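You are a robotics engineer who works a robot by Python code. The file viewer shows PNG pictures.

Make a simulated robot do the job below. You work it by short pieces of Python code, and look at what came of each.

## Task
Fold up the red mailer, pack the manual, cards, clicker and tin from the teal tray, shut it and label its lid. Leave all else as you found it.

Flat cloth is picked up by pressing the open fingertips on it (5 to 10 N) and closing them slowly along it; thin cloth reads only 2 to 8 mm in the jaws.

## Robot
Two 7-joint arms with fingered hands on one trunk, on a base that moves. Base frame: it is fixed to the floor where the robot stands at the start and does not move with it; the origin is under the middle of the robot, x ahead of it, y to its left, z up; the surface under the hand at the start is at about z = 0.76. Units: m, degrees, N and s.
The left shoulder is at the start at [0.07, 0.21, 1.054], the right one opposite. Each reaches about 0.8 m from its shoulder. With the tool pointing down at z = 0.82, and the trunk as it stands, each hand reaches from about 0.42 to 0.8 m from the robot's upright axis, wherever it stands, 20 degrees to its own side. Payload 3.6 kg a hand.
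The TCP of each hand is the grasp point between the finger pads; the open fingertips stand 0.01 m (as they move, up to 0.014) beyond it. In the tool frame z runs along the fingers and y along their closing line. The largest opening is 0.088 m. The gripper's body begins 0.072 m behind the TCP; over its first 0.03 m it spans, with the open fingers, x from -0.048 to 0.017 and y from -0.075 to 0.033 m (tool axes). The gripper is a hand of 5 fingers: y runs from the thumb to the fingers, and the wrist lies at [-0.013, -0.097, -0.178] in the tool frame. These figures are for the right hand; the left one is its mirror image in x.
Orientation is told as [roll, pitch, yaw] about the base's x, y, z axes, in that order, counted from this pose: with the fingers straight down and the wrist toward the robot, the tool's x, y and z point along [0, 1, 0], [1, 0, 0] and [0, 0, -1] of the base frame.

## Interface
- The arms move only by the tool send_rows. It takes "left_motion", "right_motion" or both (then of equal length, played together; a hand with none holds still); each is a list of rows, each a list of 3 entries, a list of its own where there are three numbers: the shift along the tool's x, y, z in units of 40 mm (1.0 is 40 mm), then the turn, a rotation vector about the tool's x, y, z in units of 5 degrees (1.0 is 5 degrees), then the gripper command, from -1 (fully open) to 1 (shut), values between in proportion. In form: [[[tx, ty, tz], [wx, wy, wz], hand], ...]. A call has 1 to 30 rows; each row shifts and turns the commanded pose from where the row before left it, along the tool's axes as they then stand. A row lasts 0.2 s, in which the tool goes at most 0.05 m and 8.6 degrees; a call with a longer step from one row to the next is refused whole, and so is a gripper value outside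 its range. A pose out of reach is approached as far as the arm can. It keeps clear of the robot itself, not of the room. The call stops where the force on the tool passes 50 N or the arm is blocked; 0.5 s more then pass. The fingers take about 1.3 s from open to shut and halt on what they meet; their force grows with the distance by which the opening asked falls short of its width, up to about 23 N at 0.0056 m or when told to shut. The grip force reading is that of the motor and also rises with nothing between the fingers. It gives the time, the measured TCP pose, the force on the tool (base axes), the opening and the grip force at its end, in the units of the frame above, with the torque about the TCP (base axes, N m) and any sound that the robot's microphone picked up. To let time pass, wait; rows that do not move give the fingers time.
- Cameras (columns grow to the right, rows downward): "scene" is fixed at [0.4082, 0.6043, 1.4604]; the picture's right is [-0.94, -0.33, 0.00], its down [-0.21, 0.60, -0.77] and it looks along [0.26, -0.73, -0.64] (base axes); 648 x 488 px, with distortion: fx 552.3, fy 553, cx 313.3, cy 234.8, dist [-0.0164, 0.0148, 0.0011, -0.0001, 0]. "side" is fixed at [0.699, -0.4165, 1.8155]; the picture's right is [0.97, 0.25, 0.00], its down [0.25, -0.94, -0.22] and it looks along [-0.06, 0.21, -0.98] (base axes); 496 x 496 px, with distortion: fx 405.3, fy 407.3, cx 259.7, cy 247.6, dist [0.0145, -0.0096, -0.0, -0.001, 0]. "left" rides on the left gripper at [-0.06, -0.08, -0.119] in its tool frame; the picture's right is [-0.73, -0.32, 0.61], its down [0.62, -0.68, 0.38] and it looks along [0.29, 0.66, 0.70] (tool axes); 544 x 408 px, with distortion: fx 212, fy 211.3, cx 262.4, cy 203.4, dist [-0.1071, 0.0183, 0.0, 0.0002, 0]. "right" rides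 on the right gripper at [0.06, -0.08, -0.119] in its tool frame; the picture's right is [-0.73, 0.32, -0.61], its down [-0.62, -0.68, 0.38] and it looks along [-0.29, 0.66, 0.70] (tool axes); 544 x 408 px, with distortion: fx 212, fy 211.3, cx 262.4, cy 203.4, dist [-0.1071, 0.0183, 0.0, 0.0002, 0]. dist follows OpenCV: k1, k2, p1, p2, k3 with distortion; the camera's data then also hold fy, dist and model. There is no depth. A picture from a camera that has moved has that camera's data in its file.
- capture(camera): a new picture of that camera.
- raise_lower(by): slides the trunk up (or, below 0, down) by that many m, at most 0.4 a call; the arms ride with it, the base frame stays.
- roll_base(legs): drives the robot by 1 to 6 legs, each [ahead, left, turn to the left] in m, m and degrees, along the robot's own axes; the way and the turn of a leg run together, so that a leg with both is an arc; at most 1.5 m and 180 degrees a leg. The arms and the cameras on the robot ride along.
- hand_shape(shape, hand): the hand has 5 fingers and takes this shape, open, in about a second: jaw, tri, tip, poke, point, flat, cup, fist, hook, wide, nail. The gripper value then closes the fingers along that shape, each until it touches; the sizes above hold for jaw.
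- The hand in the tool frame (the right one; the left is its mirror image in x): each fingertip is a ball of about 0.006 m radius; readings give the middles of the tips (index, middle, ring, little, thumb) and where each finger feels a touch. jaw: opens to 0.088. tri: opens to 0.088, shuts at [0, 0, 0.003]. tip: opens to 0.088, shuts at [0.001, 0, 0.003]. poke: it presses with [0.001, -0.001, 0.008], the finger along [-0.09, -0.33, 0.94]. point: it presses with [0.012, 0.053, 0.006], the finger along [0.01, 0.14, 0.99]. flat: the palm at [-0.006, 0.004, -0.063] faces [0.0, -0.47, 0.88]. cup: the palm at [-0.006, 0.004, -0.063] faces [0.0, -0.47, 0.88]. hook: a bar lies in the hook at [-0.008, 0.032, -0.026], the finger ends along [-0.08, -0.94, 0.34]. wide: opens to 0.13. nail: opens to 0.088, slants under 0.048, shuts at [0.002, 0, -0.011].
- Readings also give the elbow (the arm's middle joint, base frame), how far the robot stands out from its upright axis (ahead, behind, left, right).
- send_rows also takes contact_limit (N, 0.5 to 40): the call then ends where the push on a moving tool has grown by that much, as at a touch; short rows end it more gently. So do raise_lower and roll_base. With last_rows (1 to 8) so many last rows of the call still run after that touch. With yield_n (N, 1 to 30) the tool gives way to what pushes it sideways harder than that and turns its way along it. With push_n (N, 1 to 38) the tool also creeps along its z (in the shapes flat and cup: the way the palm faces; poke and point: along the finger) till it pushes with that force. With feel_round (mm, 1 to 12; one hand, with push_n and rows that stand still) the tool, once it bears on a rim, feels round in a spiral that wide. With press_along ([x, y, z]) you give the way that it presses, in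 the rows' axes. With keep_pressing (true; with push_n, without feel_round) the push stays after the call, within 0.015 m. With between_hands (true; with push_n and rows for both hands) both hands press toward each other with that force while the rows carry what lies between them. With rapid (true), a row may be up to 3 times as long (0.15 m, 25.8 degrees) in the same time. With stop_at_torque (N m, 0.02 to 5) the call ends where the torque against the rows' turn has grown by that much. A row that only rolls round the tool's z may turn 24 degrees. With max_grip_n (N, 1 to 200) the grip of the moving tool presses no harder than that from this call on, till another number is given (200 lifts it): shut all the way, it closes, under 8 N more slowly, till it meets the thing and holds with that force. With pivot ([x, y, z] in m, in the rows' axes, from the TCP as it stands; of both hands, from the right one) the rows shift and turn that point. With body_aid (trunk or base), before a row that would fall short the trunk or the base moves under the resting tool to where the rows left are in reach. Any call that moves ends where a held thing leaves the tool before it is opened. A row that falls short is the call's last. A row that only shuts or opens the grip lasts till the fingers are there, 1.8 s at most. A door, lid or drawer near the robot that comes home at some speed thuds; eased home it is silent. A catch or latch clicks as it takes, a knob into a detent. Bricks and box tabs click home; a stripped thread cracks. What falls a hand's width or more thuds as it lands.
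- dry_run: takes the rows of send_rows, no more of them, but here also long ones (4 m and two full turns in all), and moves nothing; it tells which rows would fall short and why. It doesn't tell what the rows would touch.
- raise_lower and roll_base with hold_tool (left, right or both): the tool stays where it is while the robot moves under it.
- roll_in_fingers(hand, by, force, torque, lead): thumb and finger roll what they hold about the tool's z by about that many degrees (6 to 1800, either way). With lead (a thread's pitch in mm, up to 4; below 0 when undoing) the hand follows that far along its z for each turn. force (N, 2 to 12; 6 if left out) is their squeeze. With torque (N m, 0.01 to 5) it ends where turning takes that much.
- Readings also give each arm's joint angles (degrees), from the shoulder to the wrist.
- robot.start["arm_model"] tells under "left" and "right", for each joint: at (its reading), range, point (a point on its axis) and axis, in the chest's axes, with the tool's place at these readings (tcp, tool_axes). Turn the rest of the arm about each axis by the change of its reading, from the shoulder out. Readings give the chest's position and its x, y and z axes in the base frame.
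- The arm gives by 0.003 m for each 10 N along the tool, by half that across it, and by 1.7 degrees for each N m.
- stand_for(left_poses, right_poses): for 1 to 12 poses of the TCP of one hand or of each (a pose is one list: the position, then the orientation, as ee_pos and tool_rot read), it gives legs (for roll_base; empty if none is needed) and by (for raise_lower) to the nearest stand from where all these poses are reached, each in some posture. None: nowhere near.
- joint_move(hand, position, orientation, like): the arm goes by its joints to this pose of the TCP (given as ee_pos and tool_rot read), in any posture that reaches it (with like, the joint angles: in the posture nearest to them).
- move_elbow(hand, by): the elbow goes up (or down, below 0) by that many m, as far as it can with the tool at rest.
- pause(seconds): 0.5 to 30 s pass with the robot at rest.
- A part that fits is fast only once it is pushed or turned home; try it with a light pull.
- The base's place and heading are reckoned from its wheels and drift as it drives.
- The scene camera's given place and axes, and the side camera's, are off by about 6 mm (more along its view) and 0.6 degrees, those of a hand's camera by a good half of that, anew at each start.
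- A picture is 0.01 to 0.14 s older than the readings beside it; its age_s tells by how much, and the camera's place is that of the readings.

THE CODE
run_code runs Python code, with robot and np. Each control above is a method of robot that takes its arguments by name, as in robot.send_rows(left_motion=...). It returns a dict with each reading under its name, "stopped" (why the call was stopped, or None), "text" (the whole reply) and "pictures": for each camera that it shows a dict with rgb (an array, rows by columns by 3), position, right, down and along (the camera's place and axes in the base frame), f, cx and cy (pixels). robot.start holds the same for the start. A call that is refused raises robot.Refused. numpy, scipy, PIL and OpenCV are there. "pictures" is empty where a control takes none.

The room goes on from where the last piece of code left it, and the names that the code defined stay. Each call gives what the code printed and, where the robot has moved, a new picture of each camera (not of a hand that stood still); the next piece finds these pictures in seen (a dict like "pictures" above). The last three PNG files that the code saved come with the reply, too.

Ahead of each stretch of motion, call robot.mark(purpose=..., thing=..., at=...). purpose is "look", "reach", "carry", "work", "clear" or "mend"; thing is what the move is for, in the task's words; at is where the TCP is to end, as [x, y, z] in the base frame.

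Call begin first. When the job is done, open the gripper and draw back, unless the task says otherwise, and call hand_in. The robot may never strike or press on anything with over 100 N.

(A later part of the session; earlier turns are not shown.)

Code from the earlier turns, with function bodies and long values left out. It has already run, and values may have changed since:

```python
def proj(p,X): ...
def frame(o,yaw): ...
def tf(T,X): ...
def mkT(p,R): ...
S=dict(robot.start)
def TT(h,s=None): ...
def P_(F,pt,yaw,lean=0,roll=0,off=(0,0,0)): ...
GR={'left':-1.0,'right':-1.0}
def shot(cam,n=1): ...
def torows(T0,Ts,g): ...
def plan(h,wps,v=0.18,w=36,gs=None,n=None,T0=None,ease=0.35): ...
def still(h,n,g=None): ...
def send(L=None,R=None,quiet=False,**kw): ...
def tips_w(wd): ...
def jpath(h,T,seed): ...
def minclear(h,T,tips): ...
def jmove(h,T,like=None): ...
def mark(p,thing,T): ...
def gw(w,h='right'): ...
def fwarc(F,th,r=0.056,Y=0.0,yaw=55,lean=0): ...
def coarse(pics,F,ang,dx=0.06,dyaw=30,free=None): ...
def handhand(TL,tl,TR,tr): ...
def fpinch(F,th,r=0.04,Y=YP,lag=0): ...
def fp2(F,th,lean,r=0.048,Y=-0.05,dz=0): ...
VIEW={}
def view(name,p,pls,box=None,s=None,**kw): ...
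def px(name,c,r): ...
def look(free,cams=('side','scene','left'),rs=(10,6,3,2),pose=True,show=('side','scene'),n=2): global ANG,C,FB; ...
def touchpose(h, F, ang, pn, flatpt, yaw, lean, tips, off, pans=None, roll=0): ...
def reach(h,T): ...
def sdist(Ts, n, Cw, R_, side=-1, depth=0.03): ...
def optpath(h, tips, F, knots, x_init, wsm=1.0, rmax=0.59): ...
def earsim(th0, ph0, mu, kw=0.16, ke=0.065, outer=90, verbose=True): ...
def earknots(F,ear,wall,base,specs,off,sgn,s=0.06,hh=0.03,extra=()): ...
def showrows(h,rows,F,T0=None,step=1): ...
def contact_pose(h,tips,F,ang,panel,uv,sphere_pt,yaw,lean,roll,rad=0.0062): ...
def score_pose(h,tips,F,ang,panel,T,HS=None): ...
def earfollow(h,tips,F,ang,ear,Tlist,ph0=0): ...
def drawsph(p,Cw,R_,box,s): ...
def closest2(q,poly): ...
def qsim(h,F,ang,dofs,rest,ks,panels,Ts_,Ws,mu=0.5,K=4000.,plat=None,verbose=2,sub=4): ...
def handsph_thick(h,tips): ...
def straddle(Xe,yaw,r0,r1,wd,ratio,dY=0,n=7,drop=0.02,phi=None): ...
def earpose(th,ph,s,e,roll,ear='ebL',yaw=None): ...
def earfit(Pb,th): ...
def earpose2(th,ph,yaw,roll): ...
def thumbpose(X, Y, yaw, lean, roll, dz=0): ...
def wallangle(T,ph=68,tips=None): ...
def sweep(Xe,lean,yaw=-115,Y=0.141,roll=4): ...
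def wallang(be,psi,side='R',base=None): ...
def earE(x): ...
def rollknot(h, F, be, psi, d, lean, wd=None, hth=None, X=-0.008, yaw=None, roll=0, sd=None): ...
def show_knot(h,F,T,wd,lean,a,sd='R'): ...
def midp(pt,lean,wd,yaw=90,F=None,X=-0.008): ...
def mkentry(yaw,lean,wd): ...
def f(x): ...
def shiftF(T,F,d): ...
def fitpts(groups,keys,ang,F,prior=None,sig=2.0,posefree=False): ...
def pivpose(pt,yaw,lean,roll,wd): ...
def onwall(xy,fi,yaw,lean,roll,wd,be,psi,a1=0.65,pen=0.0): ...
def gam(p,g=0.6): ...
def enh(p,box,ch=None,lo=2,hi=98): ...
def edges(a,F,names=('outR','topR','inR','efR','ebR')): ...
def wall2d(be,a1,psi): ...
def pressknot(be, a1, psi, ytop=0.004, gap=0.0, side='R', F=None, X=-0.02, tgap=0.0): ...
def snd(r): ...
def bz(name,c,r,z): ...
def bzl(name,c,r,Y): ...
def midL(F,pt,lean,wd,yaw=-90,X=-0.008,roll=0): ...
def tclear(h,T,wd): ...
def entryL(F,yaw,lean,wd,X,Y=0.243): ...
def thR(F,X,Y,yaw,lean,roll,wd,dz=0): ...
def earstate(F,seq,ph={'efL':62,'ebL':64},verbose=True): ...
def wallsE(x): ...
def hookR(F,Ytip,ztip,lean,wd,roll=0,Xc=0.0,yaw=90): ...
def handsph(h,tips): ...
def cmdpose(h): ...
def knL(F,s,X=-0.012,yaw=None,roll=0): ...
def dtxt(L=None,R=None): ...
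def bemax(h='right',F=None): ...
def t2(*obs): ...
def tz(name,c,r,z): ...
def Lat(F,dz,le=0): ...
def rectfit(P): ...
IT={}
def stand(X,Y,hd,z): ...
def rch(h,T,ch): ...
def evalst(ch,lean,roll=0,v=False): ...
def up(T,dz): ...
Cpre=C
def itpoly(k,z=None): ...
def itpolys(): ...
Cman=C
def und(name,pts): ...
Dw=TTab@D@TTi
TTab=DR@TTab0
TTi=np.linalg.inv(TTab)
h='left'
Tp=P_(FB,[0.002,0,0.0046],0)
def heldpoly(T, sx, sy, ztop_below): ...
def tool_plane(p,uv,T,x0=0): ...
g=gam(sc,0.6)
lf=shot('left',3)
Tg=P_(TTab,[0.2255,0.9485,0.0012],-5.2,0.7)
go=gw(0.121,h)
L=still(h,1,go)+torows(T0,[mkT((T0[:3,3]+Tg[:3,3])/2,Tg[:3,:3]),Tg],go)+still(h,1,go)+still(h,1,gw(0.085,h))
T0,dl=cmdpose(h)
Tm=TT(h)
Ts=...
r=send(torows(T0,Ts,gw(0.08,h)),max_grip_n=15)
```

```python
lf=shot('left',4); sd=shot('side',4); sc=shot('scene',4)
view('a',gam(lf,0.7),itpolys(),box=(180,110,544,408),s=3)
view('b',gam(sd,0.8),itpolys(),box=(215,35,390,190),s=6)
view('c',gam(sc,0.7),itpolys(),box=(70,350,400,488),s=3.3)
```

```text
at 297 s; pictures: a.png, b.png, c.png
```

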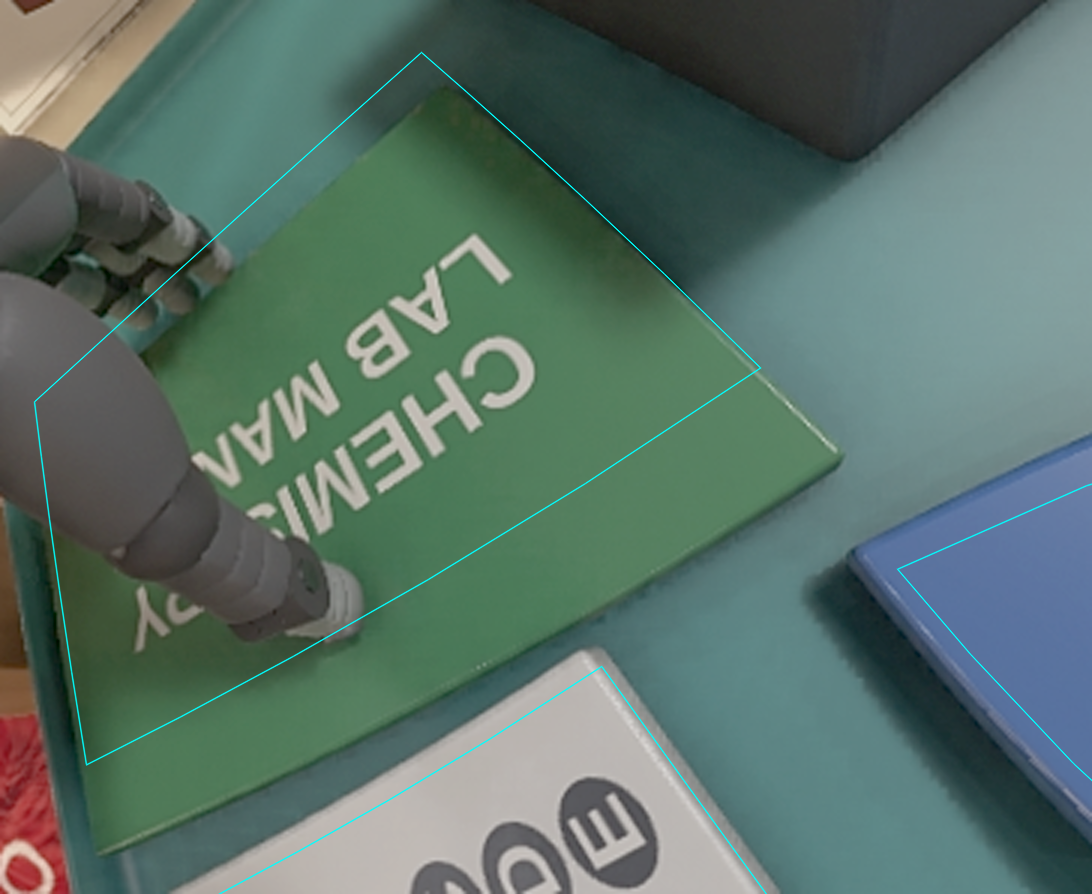

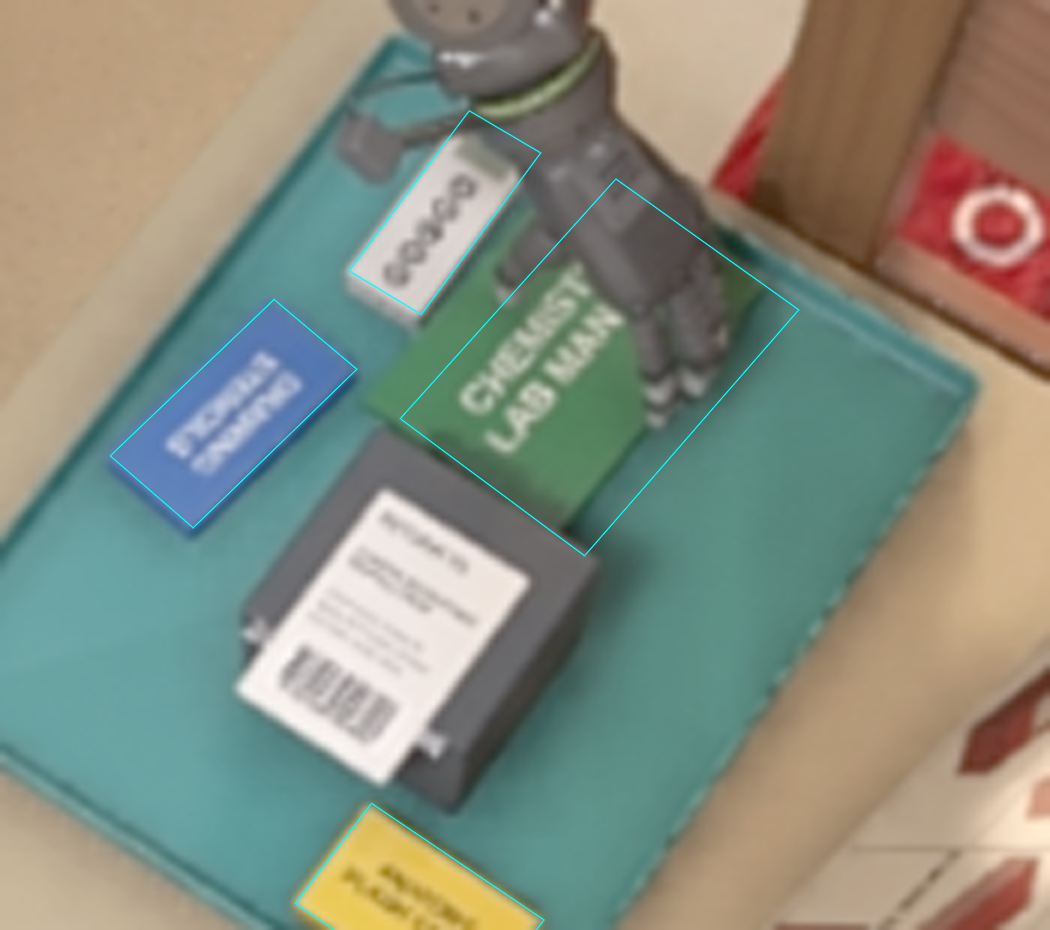

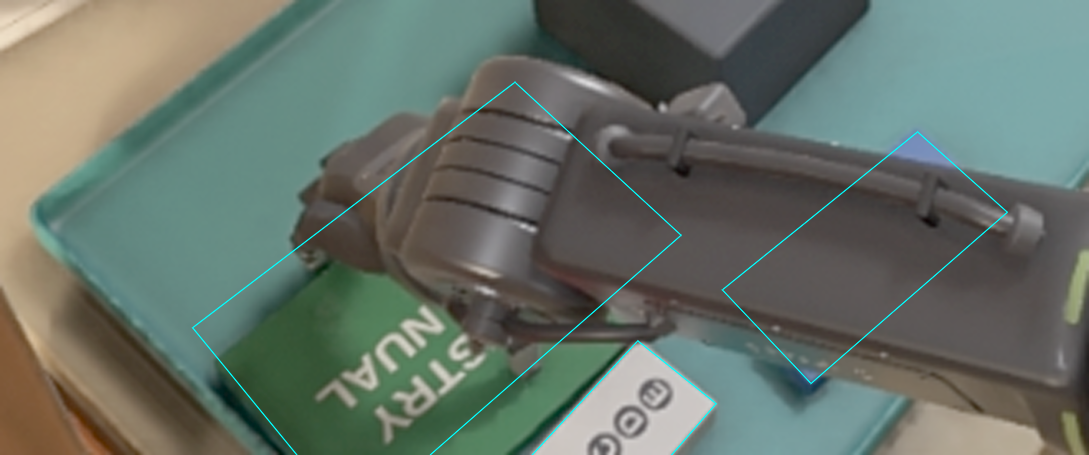

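```python
P=[tz('a',841,453,0.013),tz('a',452,88,0.013),tz('c',222,357,0.013),tz('a',100,851,0.013)]
print(P,rectfit(P))
print('clicker corner',t2(('a',592,650),('c',638,341)), tz('a',592,650,0.02), tz('a',170,893,0.02))
VIEW['m']=(Cman['left'],(0,0,544,408),1)
view('b',gam(Cman['left'],0.7),[itpoly('manual')],box=(320,280,544,408),s=5)
T=TT('left')
for nm,uv,x0 in [('idx dip wide',(227,169.7),-0.005),('idx tip wide',(240.8,179.4),-0.005),('idx pip wide',(205,163),-0.005),('th ip wide',(170+355/3.6,110+760/3.6),0),('th tip wide',(170+455/3.6,110+820/3.6),0)]:
    print(nm,tool_plane(lf,uv,T,x0).round(4))
for nm,q in [('idx',[-0.0049,0.0623,-0.0045]),('thumb',[-0.0014,-0.0619,-0.0065])]:
    print(nm,(proj(lf,tf(T,np.array(q)))-[170,110]+0.5)*3.6)
Cs_,Rs_,Ns_=handsph('left',tips_w(0.111))
for n in sorted(set(Ns_)): print(n,Cs_[Ns_==n][[0,-1]].round(3).tolist(),Rs_[Ns_==n][[0,-1]].round(4))
```

```text
[array([0.1473, 0.8745, 0.013 ]), array([0.2566, 0.8657, 0.013 ]), array([0.2695, 1.0285, 0.013 ]), array([0.1605, 1.0409, 0.013 ])] (array([0.2085, 0.9524]), np.float64(-4.9), np.float64(0.1097), np.float64(0.1651))
clicker corner (array([0.1446, 0.9205, 0.0165]), array([[ 2.4,  1.1],
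       [-0.8, -0.2]])) [0.1453 0.9204 0.02  ] [0.1463 1.0156 0.02  ]
idx dip wide [-0.005   0.0578 -0.0249]
idx tip wide [-0.005   0.0571 -0.0089]
idx pip wide [-0.005   0.045  -0.0494]
th ip wide [ 0.     -0.0564 -0.0281]
th tip wide [ 0.     -0.0652 -0.01  ]
idx [263.2543 247.2057]
thumb [467.1148 791.8814]
cam [[-0.064, -0.088, -0.127], [-0.04, -0.075, -0.13]] [0.02  0.008]
index [[-0.007, 0.051, -0.04], [-0.005, 0.061, -0.006]] [0.007  0.0062]
indexP [[-0.009, 0.024, -0.064], [-0.007, 0.051, -0.04]] [0.008  0.0075]
little [[0.039, 0.04, -0.048], [0.037, 0.057, -0.024]] [0.007  0.0062]
littleP [[0.04, 0.016, -0.066], [0.039, 0.04, -0.048]] [0.008  0.0075]
middle [[0.009, 0.06, -0.043], [0.009, 0.062, -0.005]] [0.007  0.0062]
middleP [[0.009, 0.028, -0.064], [0.009, 0.06, -0.043]] [0.008  0.0075]
palm [[-0.007, 0.024, -0.071], [0.032, -0.027, -0.101]] [0.011 0.013]
ring [[0.024, 0.052, -0.041], [0.023, 0.061, -0.007]] [0.007  0.0062]
ring0 [[-0.009, -0.048, -0.113], [-0.006, -0.057, -0.106]] [0.013 0.013]
ringP [[0.025, 0.024, -0.065], [0.024, 0.052, -0.041]] [0.008  0.0075]
thumb [[-0.002, -0.038, -0.043], [0.001, -0.062, -0.007]] [0.0078 0.0063]
thumbP [[-0.004, -0.022, -0.078], [-0.002, -0.038, -0.043]] [0.011 0.009]
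wrist [[0.013, -0.072, -0.145], [0.013, -0.097, -0.178]] [0.034 0.048]
at 297 s; pictures: b.png
```

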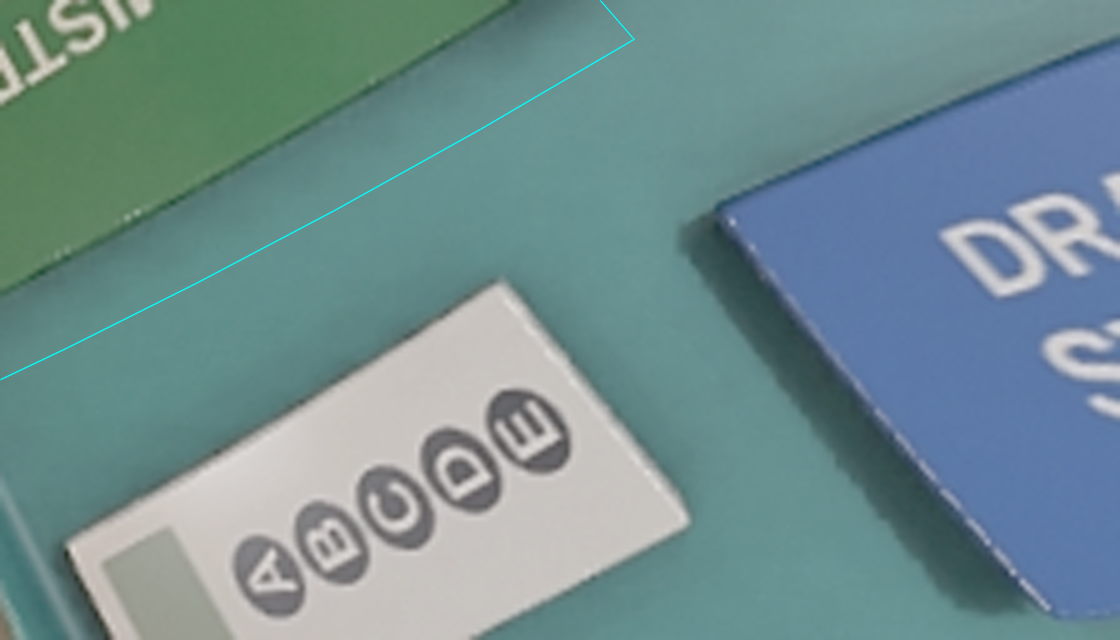

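```python
IT['manual']=(np.array([0.2085,0.9520]),-4.9,0.111,0.1664,0.013)
VIEW['g']=(g,(235,405,305,465),14)
print('tin corner',t2(('b',720,208),('a',850,553),('g',748,452)))
print('tin corner2',t2(('b',1052,612),('c',812,384)))
print('clicker',t2(('b',500,280),('a',592,650),('c',638,341)), t2(('b',690,517),('c',716,404)))
# tin and near rim in the earlier scene picture
view('a',gam(Cpre['scene'],0.7),[itpoly('tin')],box=(280,380,400,488),s=9)
view('c',gam(sd,0.8),itpolys(),box=(215,75,285,135),s=14)
```

```text
tin corner (array([0.1352, 0.8827, 0.0145]), array([[ 0. , -0.7],
       [ 6.8,  1.8],
       [-1.7,  0.4]]))
tin corner2 (array([0.0796, 0.8903, 0.0142]), array([[ 3.3,  1. ],
       [-0.9,  0.4]]))
clicker (array([0.1444, 0.9208, 0.0171]), array([[ 0.4, -0.4],
       [ 1.9,  2. ],
       [-0.9, -0.1]])) (array([0.1025, 0.9211, 0.0174]), array([[ 1.6,  0.4],
       [-0.8,  0.2]]))
at 297 s; pictures: a.png, c.png
```

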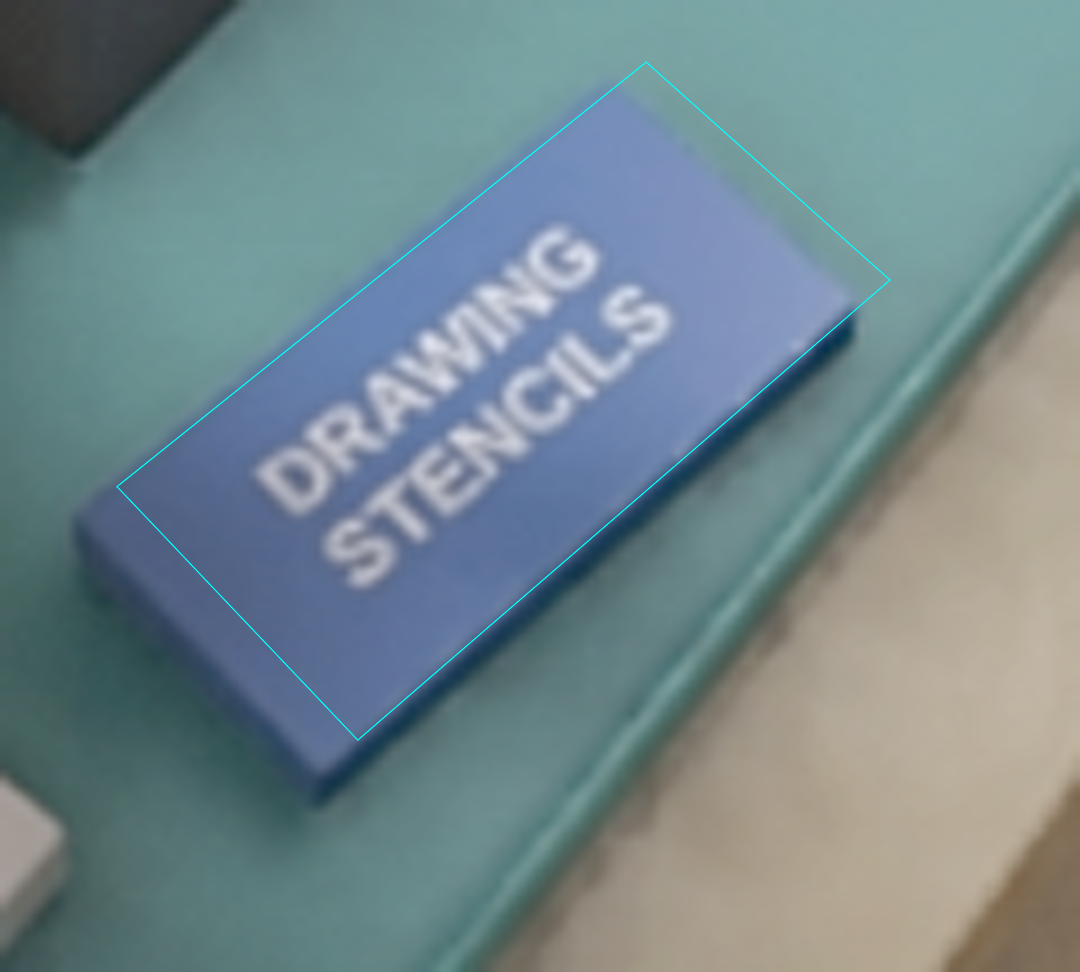

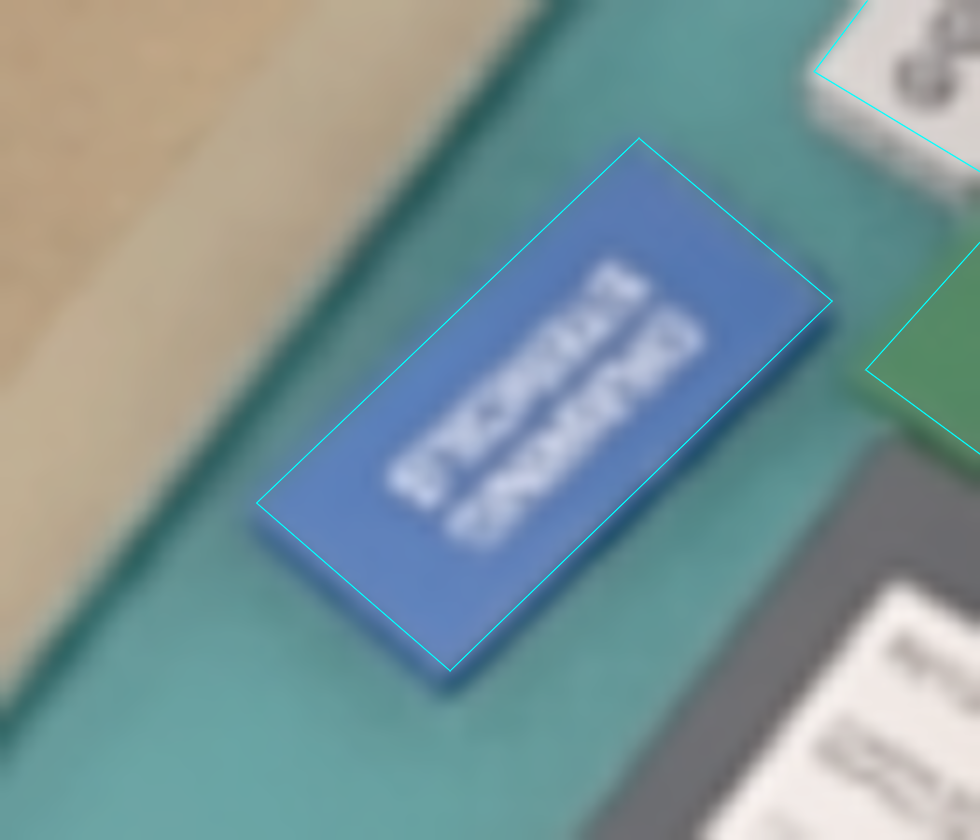

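```python
def moved(p,M):
    q=dict(p); q['position']=tf(M,p['position'])
    for k in('right','down','along'): q[k]=M[:3,:3]@p[k]
    return q
Spre=moved(Cpre['scene'],Dw); Lpre=moved(Cpre['left'],Dw)
VIEW['a']=(Spre,)+VIEW['a'][1:]
P=[tz('a',855,305,0.016),tz('a',615,85,0.016),tz('a',75,520,0.016),tz('a',316,775,0.016)]; print(P,rectfit(P))
for uv in [(1060,200),(760,560),(470,935)]: print('rim in',tz('a',*uv,0.02))
for uv in [(1080,215),(790,570),(500,950)]: print('rim out',tz('a',*uv,0.02))
rim=tf(TTab,np.array([[0.056,0.63,0.02],[0.379,0.63,0.02],[0.379,1.033,0.02],[0.056,1.033,0.02]]))
view('b',gam(Lpre,0.7),[rim]+itpolys(),box=(170,130,460,408),s=3.5)
view('c',gam(Cman['left'],0.7),[rim]+itpolys(),box=(200,40,544,408),s=2.8)
```

```text
[array([0.0622, 0.7782, 0.016 ]), array([0.1151, 0.7693, 0.016 ]), array([0.1328, 0.8821, 0.016 ]), array([0.0796, 0.8904, 0.016 ])] (array([0.0974, 0.83  ]), np.float64(-9.0), np.float64(0.0537), np.float64(0.1139))
rim in [0.0464 0.7446 0.02  ]
rim in [0.0479 0.8247 0.02  ]
rim in [0.0469 0.8966 0.02  ]
rim out [0.0425 0.7449 0.02  ]
rim out [0.0436 0.8232 0.02  ]
rim out [0.0424 0.8956 0.02  ]
at 297 s; pictures: b.png, c.png
```

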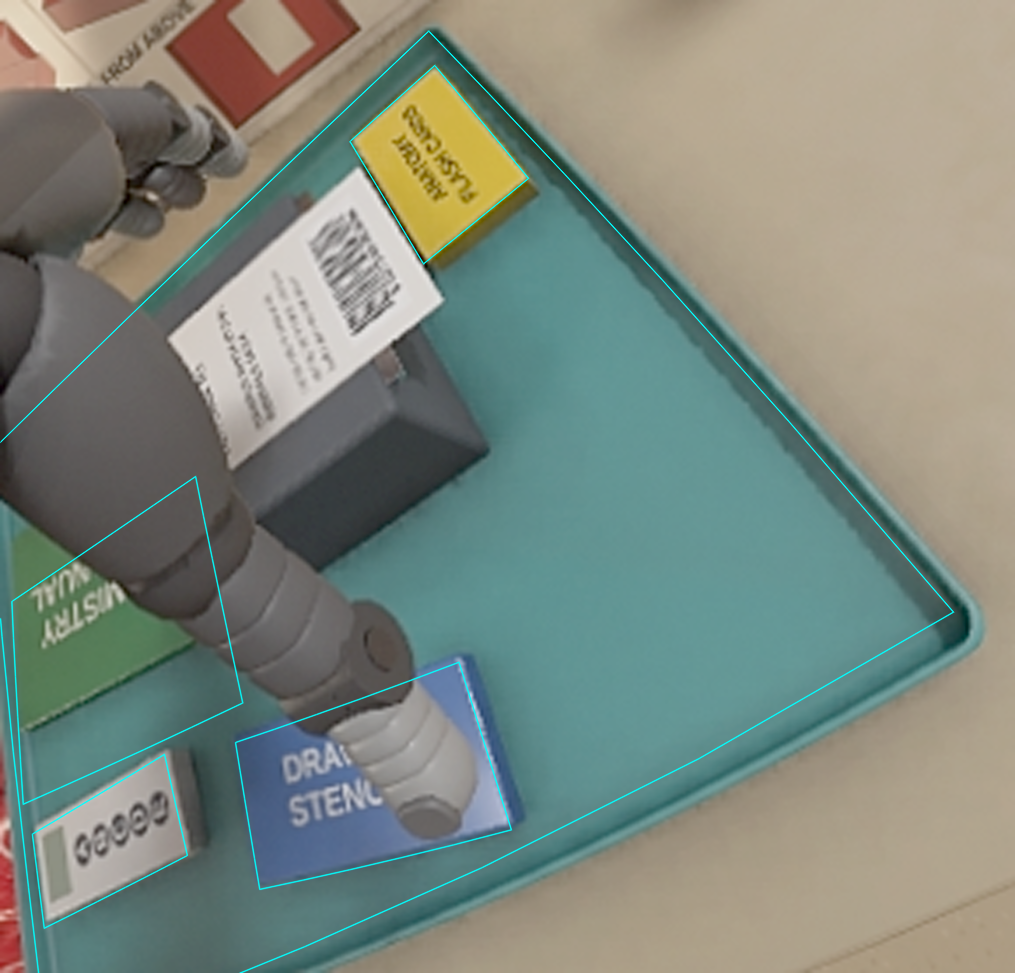

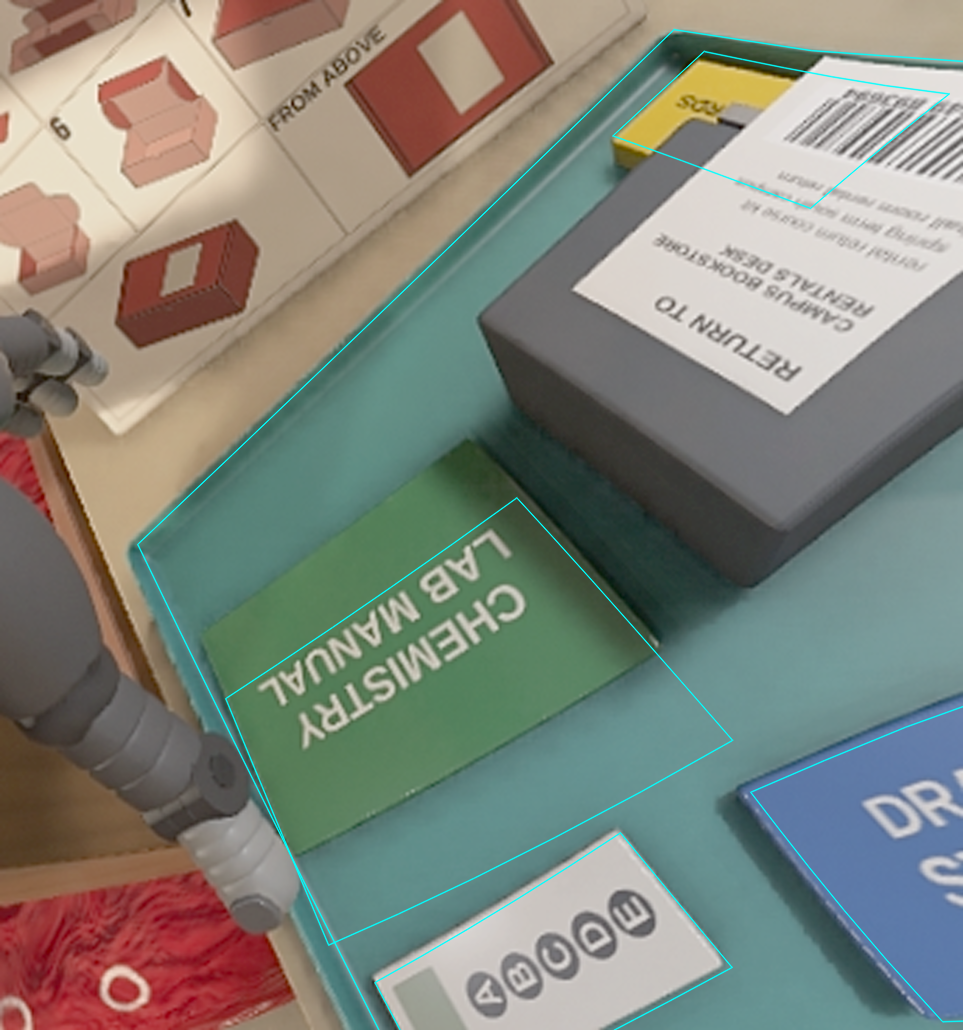

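```python
IT['tin']=(np.array([0.0976,0.830]),-9.0,0.054,0.114,0.016)
T0,dl=cmdpose(h)
Tg=P_(TTab,[0.098,0.829,0.0128],-9.0,0.5)
Tpl=P_(TTab,[0.310,0.919,0.0128],0,0.5)
print(reach(h,Tpl))
go=gw(0.070,h)
W=[up(TT(h),0.015),P_(TTab,[0.16,0.90,0.058],-7,0.3),P_(TTab,[0.103,0.834,0.048],-9,0.5),up(Tg,0.028)]
L=plan(h,W,v=[0.08,0.16,0.16,0.08],gs=[gw(0.096,h),gw(0.08,h),go,go],T0=T0); L[0][2]=gw(0.094,h)
print(len(L),dtxt(L))
rest=torows(W[-1],[Tg,up(Tg,0.035),P_(TTab,[0.13,0.915,0.05],-4,0.5),up(Tpl,0.035),Tpl],go)
print(dtxt(L+rest))
mark('mend','tin as a rest for the manual',Tg)
r=send(L,max_grip_n=15)
lf=shot('left',3); view('a',gam(lf,0.7),[rim]+itpolys(),box=(150,60,500,408),s=2.8)
```

```text
0.5799364867683255
9 every row is in reach
every row is in reach
t 299.6 stopped None
   left_ee_pos: [0.5206, 0.198, 0.8035]
   left_tool_rot: [-0.1, -0.5, -29.2]
   left_force: [-0.5, -0.8, -0.3]
   left_torque: [0.03, 0.02, 0.04]
   left_width: 0.0675
   left_grasp_force: 0.1
   left_joint angles: [53.6, 102.3, -80.7, 114.2, 79.5, -25.7, 9.2]
   right_force: [0.7, -0.3, 0.2]
   left joints allow a turn about the tool's z of: [0.0, 0.0]
   stops so far: 1, the hardest at 53 N
at 300 s; pictures: scene, left, side, a.png
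```

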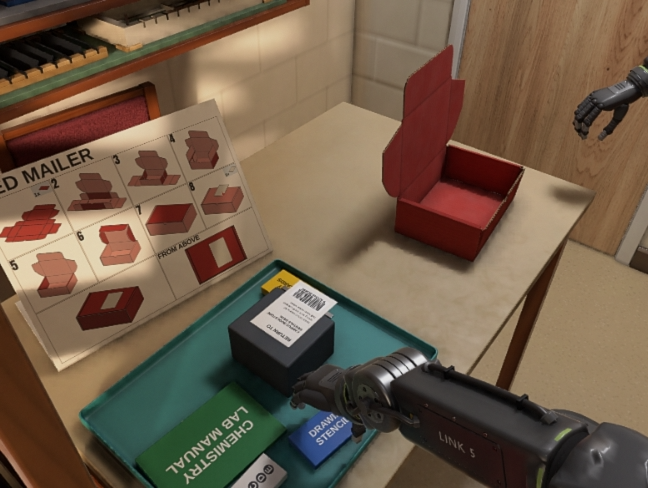

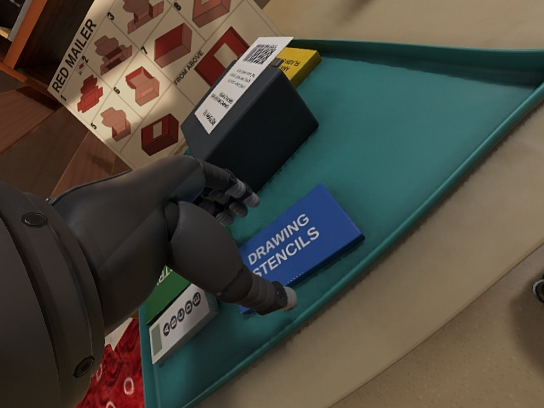

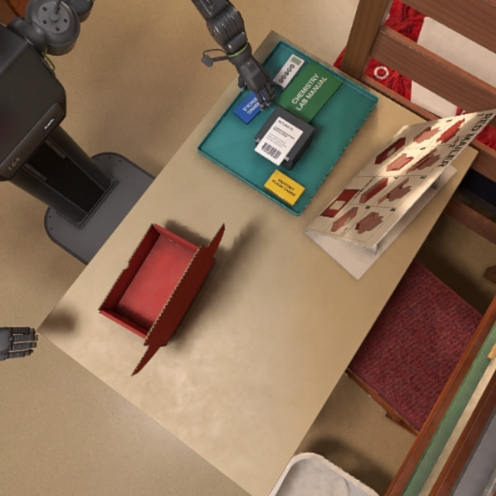

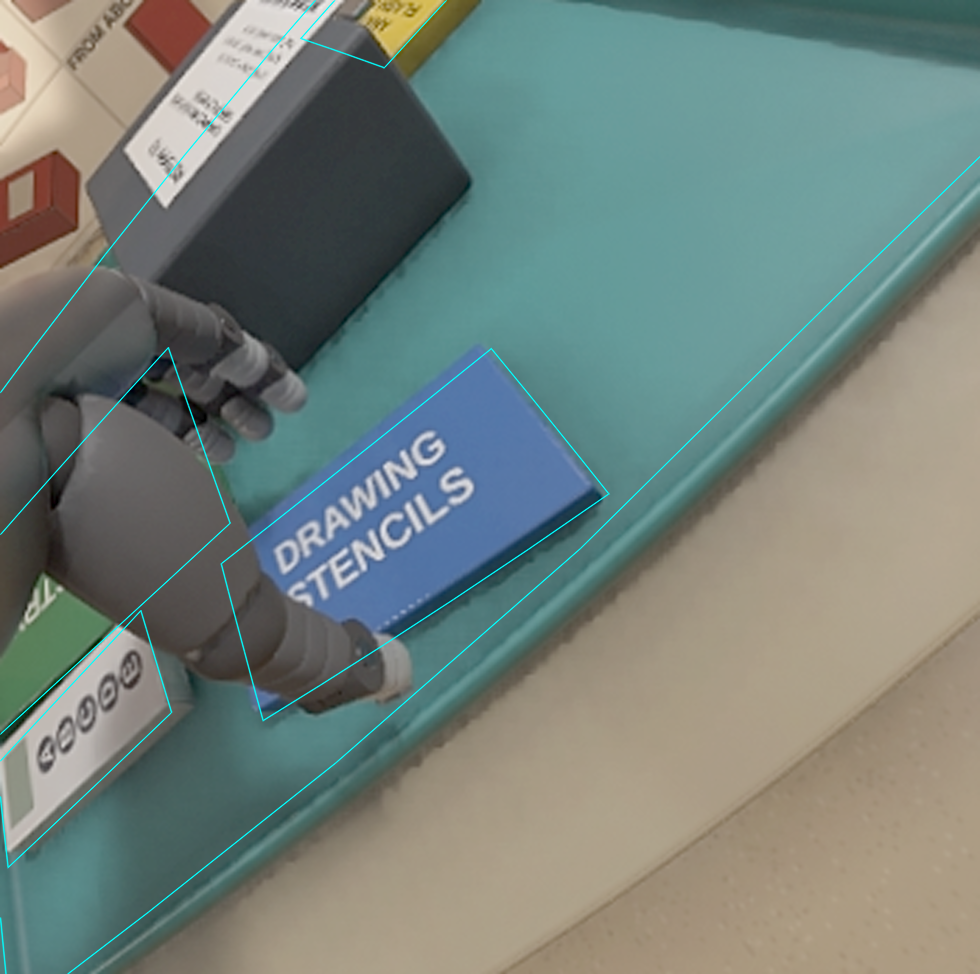

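```python
print([tz('a',*uv,0.016) for uv in [(482,345),(597,485),(252,707)]],(TTi@TT(h))[:3,3])
Tg=P_(TTab,[0.1005,0.829,0.0122],-9.0,0.5)
L=plan(h,[Tg],v=0.06,T0=cmdpose(h)[0])+still(h,1,go)+still(h,1,gw(0.035,h))
r=send(L,max_grip_n=15); snd(r)
def tipsT(h,r=None):
    print('tips',tf(TTi@TT(h),np.array(S[h+'_fingertips'])).round(4).tolist(),'TCP',(TTi@TT(h))[:3,3].round(4))
    if r is not None: print('touch',[None if t is None else tf(TTi@TT(h),np.array(t)).round(4).tolist() for t in r.get(h+'_touch',[])])
tipsT(h,r)
```

```text
[array([0.1185, 0.7704, 0.016 ]), array([0.0653, 0.7783, 0.016 ]), array([0.0853, 0.8923, 0.016 ])] [0.0983 0.8282 0.043 ]
t 302.3 stopped None
   left_ee_pos: [0.5231, 0.1982, 0.7736]
   left_tool_rot: [0.0, -0.3, -29.0]
   left_force: [-0.2, -0.1, 1.0]
   left_mean force: [0.08, 0.08, 1.0]
   left_torque: [0.06, 0.05, 0.04]
   left_width: 0.0492
   left_grasp_force: 15.2
   left_touch: [[-0.0056, 0.0296, 0.0034], [0.0094, 0.0275, 0.0024], [0.0229, 0.0278, 0.0], -, [-0.0011, -0.0279, 0.0028]]
   left_joint angles: [51.6, 99.2, -83.1, 111.2, 75.5, -21.9, 11.8]
   right_force: [-0.8, 0.1, 0.2]
   left joints allow a turn about the tool's z of: [0.0, 0.0]
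   stops so far: 1, the hardest at 53 N
SOUND: []
tips [[0.1314, 0.8193, 0.0105], [0.1342, 0.8322, 0.0103], [0.1355, 0.8467, 0.0127], [0.1332, 0.8608, 0.0239], [0.0702, 0.8344, 0.0103]] TCP [0.1006 0.8293 0.0131]
touch [[0.129, 0.8192, 0.0099], [0.1292, 0.8343, 0.0108], [0.1316, 0.8476, 0.0132], None, [0.0728, 0.8325, 0.0102]]
at 302 s; pictures: scene, left, side
```

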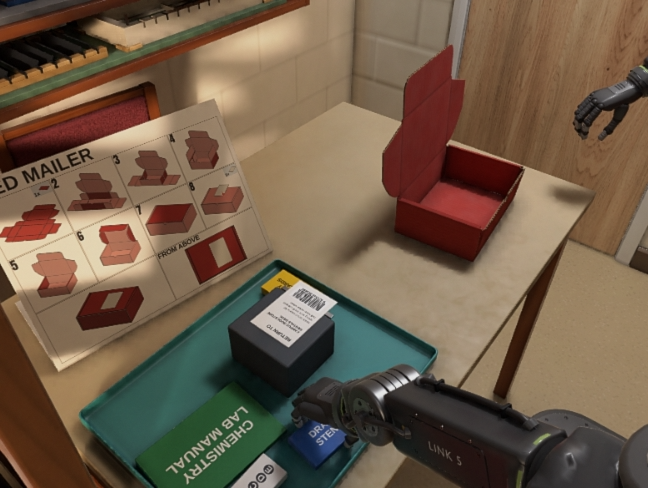

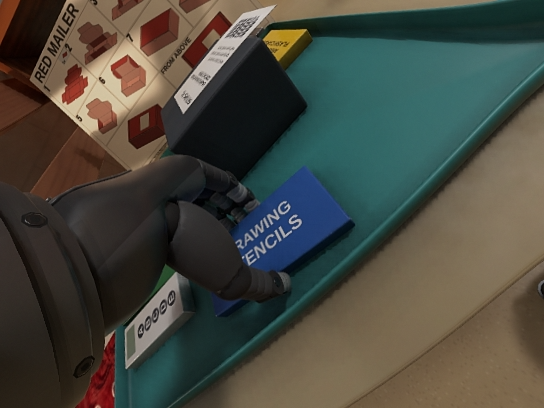

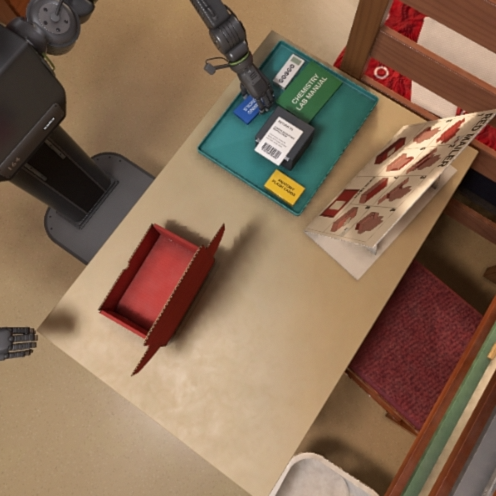

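```python
T0=cmdpose(h)[0]
Tpl=P_(TTab,[0.310,0.919,0.0124],0,0.5)
W=[up(T0,0.022),P_(TTab,[0.112,0.875,0.046],-6,0.5),P_(TTab,[0.17,0.916,0.048],-3,0.5),P_(TTab,[0.285,0.919,0.043],0,0.5),up(Tpl,0.012),Tpl]
L=plan(h,W,v=[0.08,0.15,0.16,0.16,0.10,0.04],T0=T0)
print(len(L),dtxt(L))
mark('mend','tin as a rest for the manual',Tpl)
r=send(L+still(h,1),max_grip_n=15); snd(r); tipsT(h,r)
lf=shot('left',3)
IT['tin']=(np.array([0.310,0.920]),0.0,0.054,0.114,0.016)
view('a',gam(lf,0.7),[rim]+itpolys(),box=(150,60,500,408),s=2.8)
```

```text
14 every row is in reach
t 305.5 stopped None
   left_ee_pos: [0.7505, 0.2105, 0.7754]
   left_tool_rot: [0.2, -0.6, -20.4]
   left_force: [-1.3, 0.4, -0.3]
   left_torque: [0.0, 0.03, -0.05]
   left_width: 0.0492
   left_grasp_force: 15.3
   left_touch: [[-0.0049, 0.0288, 0.003], [0.0081, 0.029, 0.0034], [0.0226, 0.028, 0.001], -, [-0.0009, -0.027, 0.0033]]
   left_joint angles: [64.8, 57.6, -73.2, 43.3, 98.9, -41.4, -23.8]
   right_force: [0.3, 0.3, 0.2]
   left joints allow a turn about the tool's z of: [10.0, -90.0]
   stops so far: 1, the hardest at 53 N
SOUND: []
tips [[0.3418, 0.9139, 0.0124], [0.3427, 0.927, 0.0123], [0.3417, 0.9415, 0.0147], [0.3373, 0.9551, 0.026], [0.2791, 0.9196, 0.012]] TCP [0.3098 0.9191 0.0149]
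touch [[0.3386, 0.9141, 0.0122], [0.3389, 0.9271, 0.0118], [0.338, 0.9416, 0.0143], None, [0.2829, 0.9183, 0.0113]]
at 306 s; pictures: scene, left, side, a.png
```

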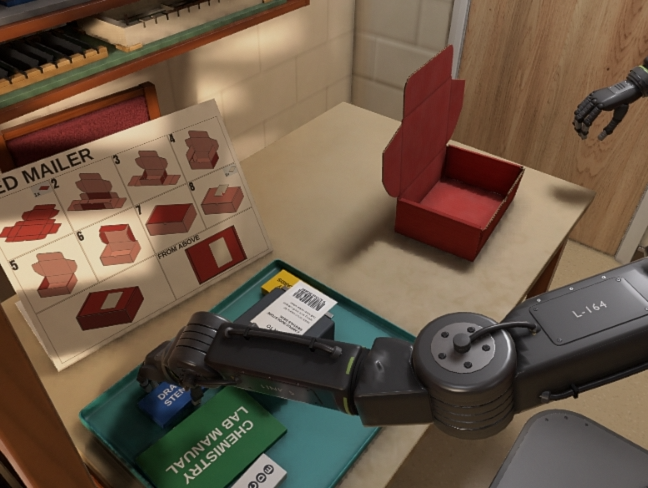

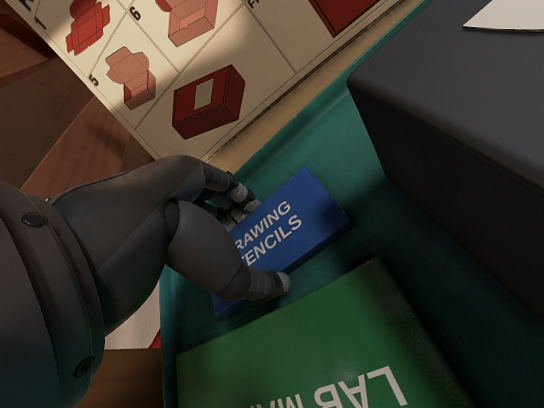

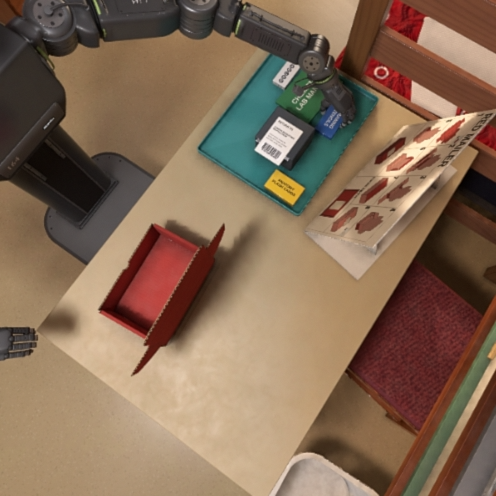

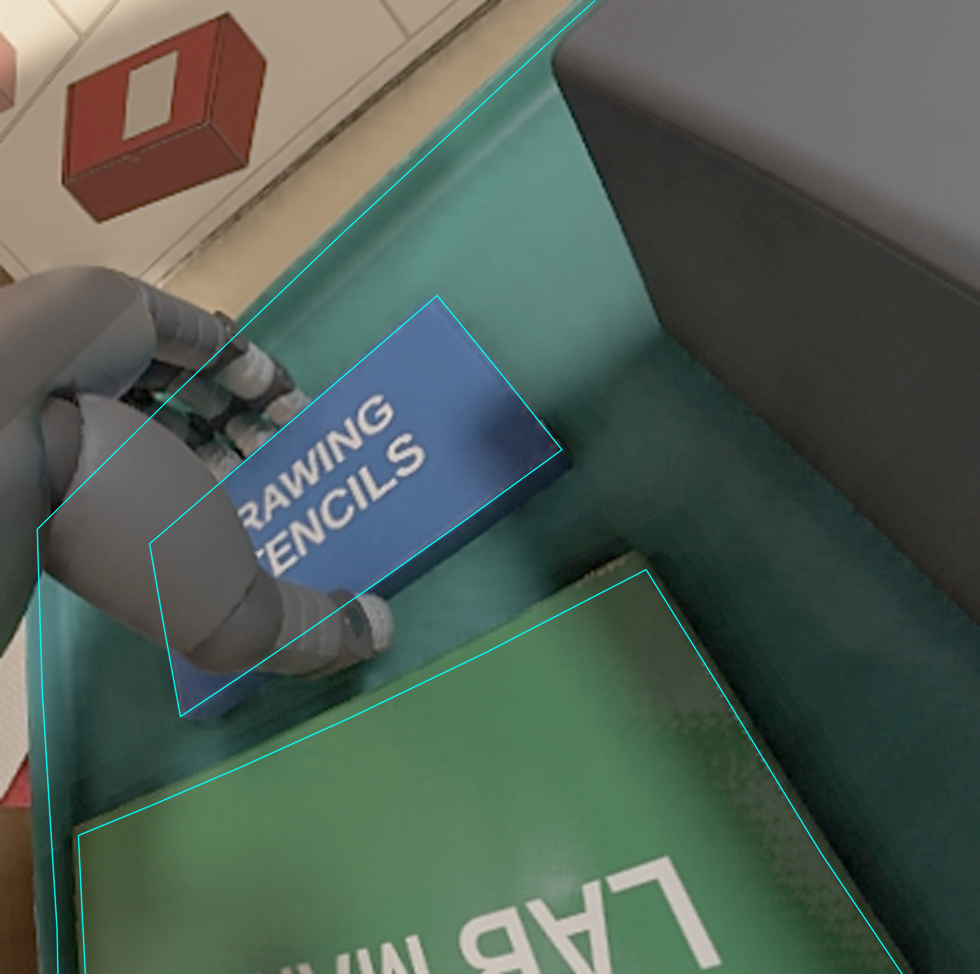

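```python
print([tz('a',*uv,0.013) for uv in [(634,551),(75,826)]])
IT['manual']=(np.array([0.2108,0.9510]),-4.9,0.111,0.1664,0.013)
FM=TTab@frame([0.2108,0.951,0],-4.9)
T0=cmdpose(h)[0]; Ta=up(T0,-0.0015); g1=gw(0.060,h)
r1=torows(T0,[Ta,Ta],[gw(0.045,h),g1])+still(h,1,g1)
Tg=P_(FM,[0.0645,-0.047+0.009,0.0098],0,-5,0,off=[0.009,0.0712,-0.0117]); print((np.linalg.inv(FM)@Tg)[:3,3])
GR[h]=g1
W=[up(Ta,0.02),P_(TTab,[0.26,0.912,0.048],-3,-3),up(Tg,0.028),up(Tg,0.006)]
r2=plan(h,W,v=[0.08,0.10,0.08,0.05],gs=[g1,gw(0.10,h),-1,-1],T0=Ta)
L=r1+r2; print(len(L),dtxt(L+torows(W[-1],[Tg],-1)))
mark('mend','manual',Tg)
r=send(L,max_grip_n=20); snd(r); tipsT(h,r)
lf=shot('left',3); view('a',gam(lf,0.7),[rim]+itpolys(),box=(150,60,500,408),s=2.8)
```

```text
[array([0.2604, 0.8641, 0.013 ]), array([0.2736, 1.0312, 0.013 ])]
[-0.0074 -0.047   0.0044]
15 every row is in reach
t 309.6 stopped None
   left_ee_pos: [0.6422, 0.2355, 0.7706]
   left_tool_rot: [-0.4, 4.7, -24.6]
   left_force: [-0.2, -0.1, 0.4]
   left_torque: [0.0, 0.0, 0.0]
   left_width: 0.1296
   left_grasp_force: 0.0
   left_joint angles: [57.2, 79.8, -76.1, 77.1, 95.6, -39.0, -11.9]
   right_force: [-0.5, 0.3, -0.4]
   left joints allow a turn about the tool's z of: [50.0, -80.0]
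   stops so far: 1, the hardest at 53 N
SOUND: []
tips [[0.2691, 0.8944, 0.0166], [0.2714, 0.9101, 0.0159], [0.2734, 0.9225, 0.018], [0.2706, 0.9391, 0.0371], [0.1305, 0.9111, 0.0287]] TCP [0.1996 0.9053 0.0101]
touch []
at 310 s; pictures: scene, left, side, a.png
```

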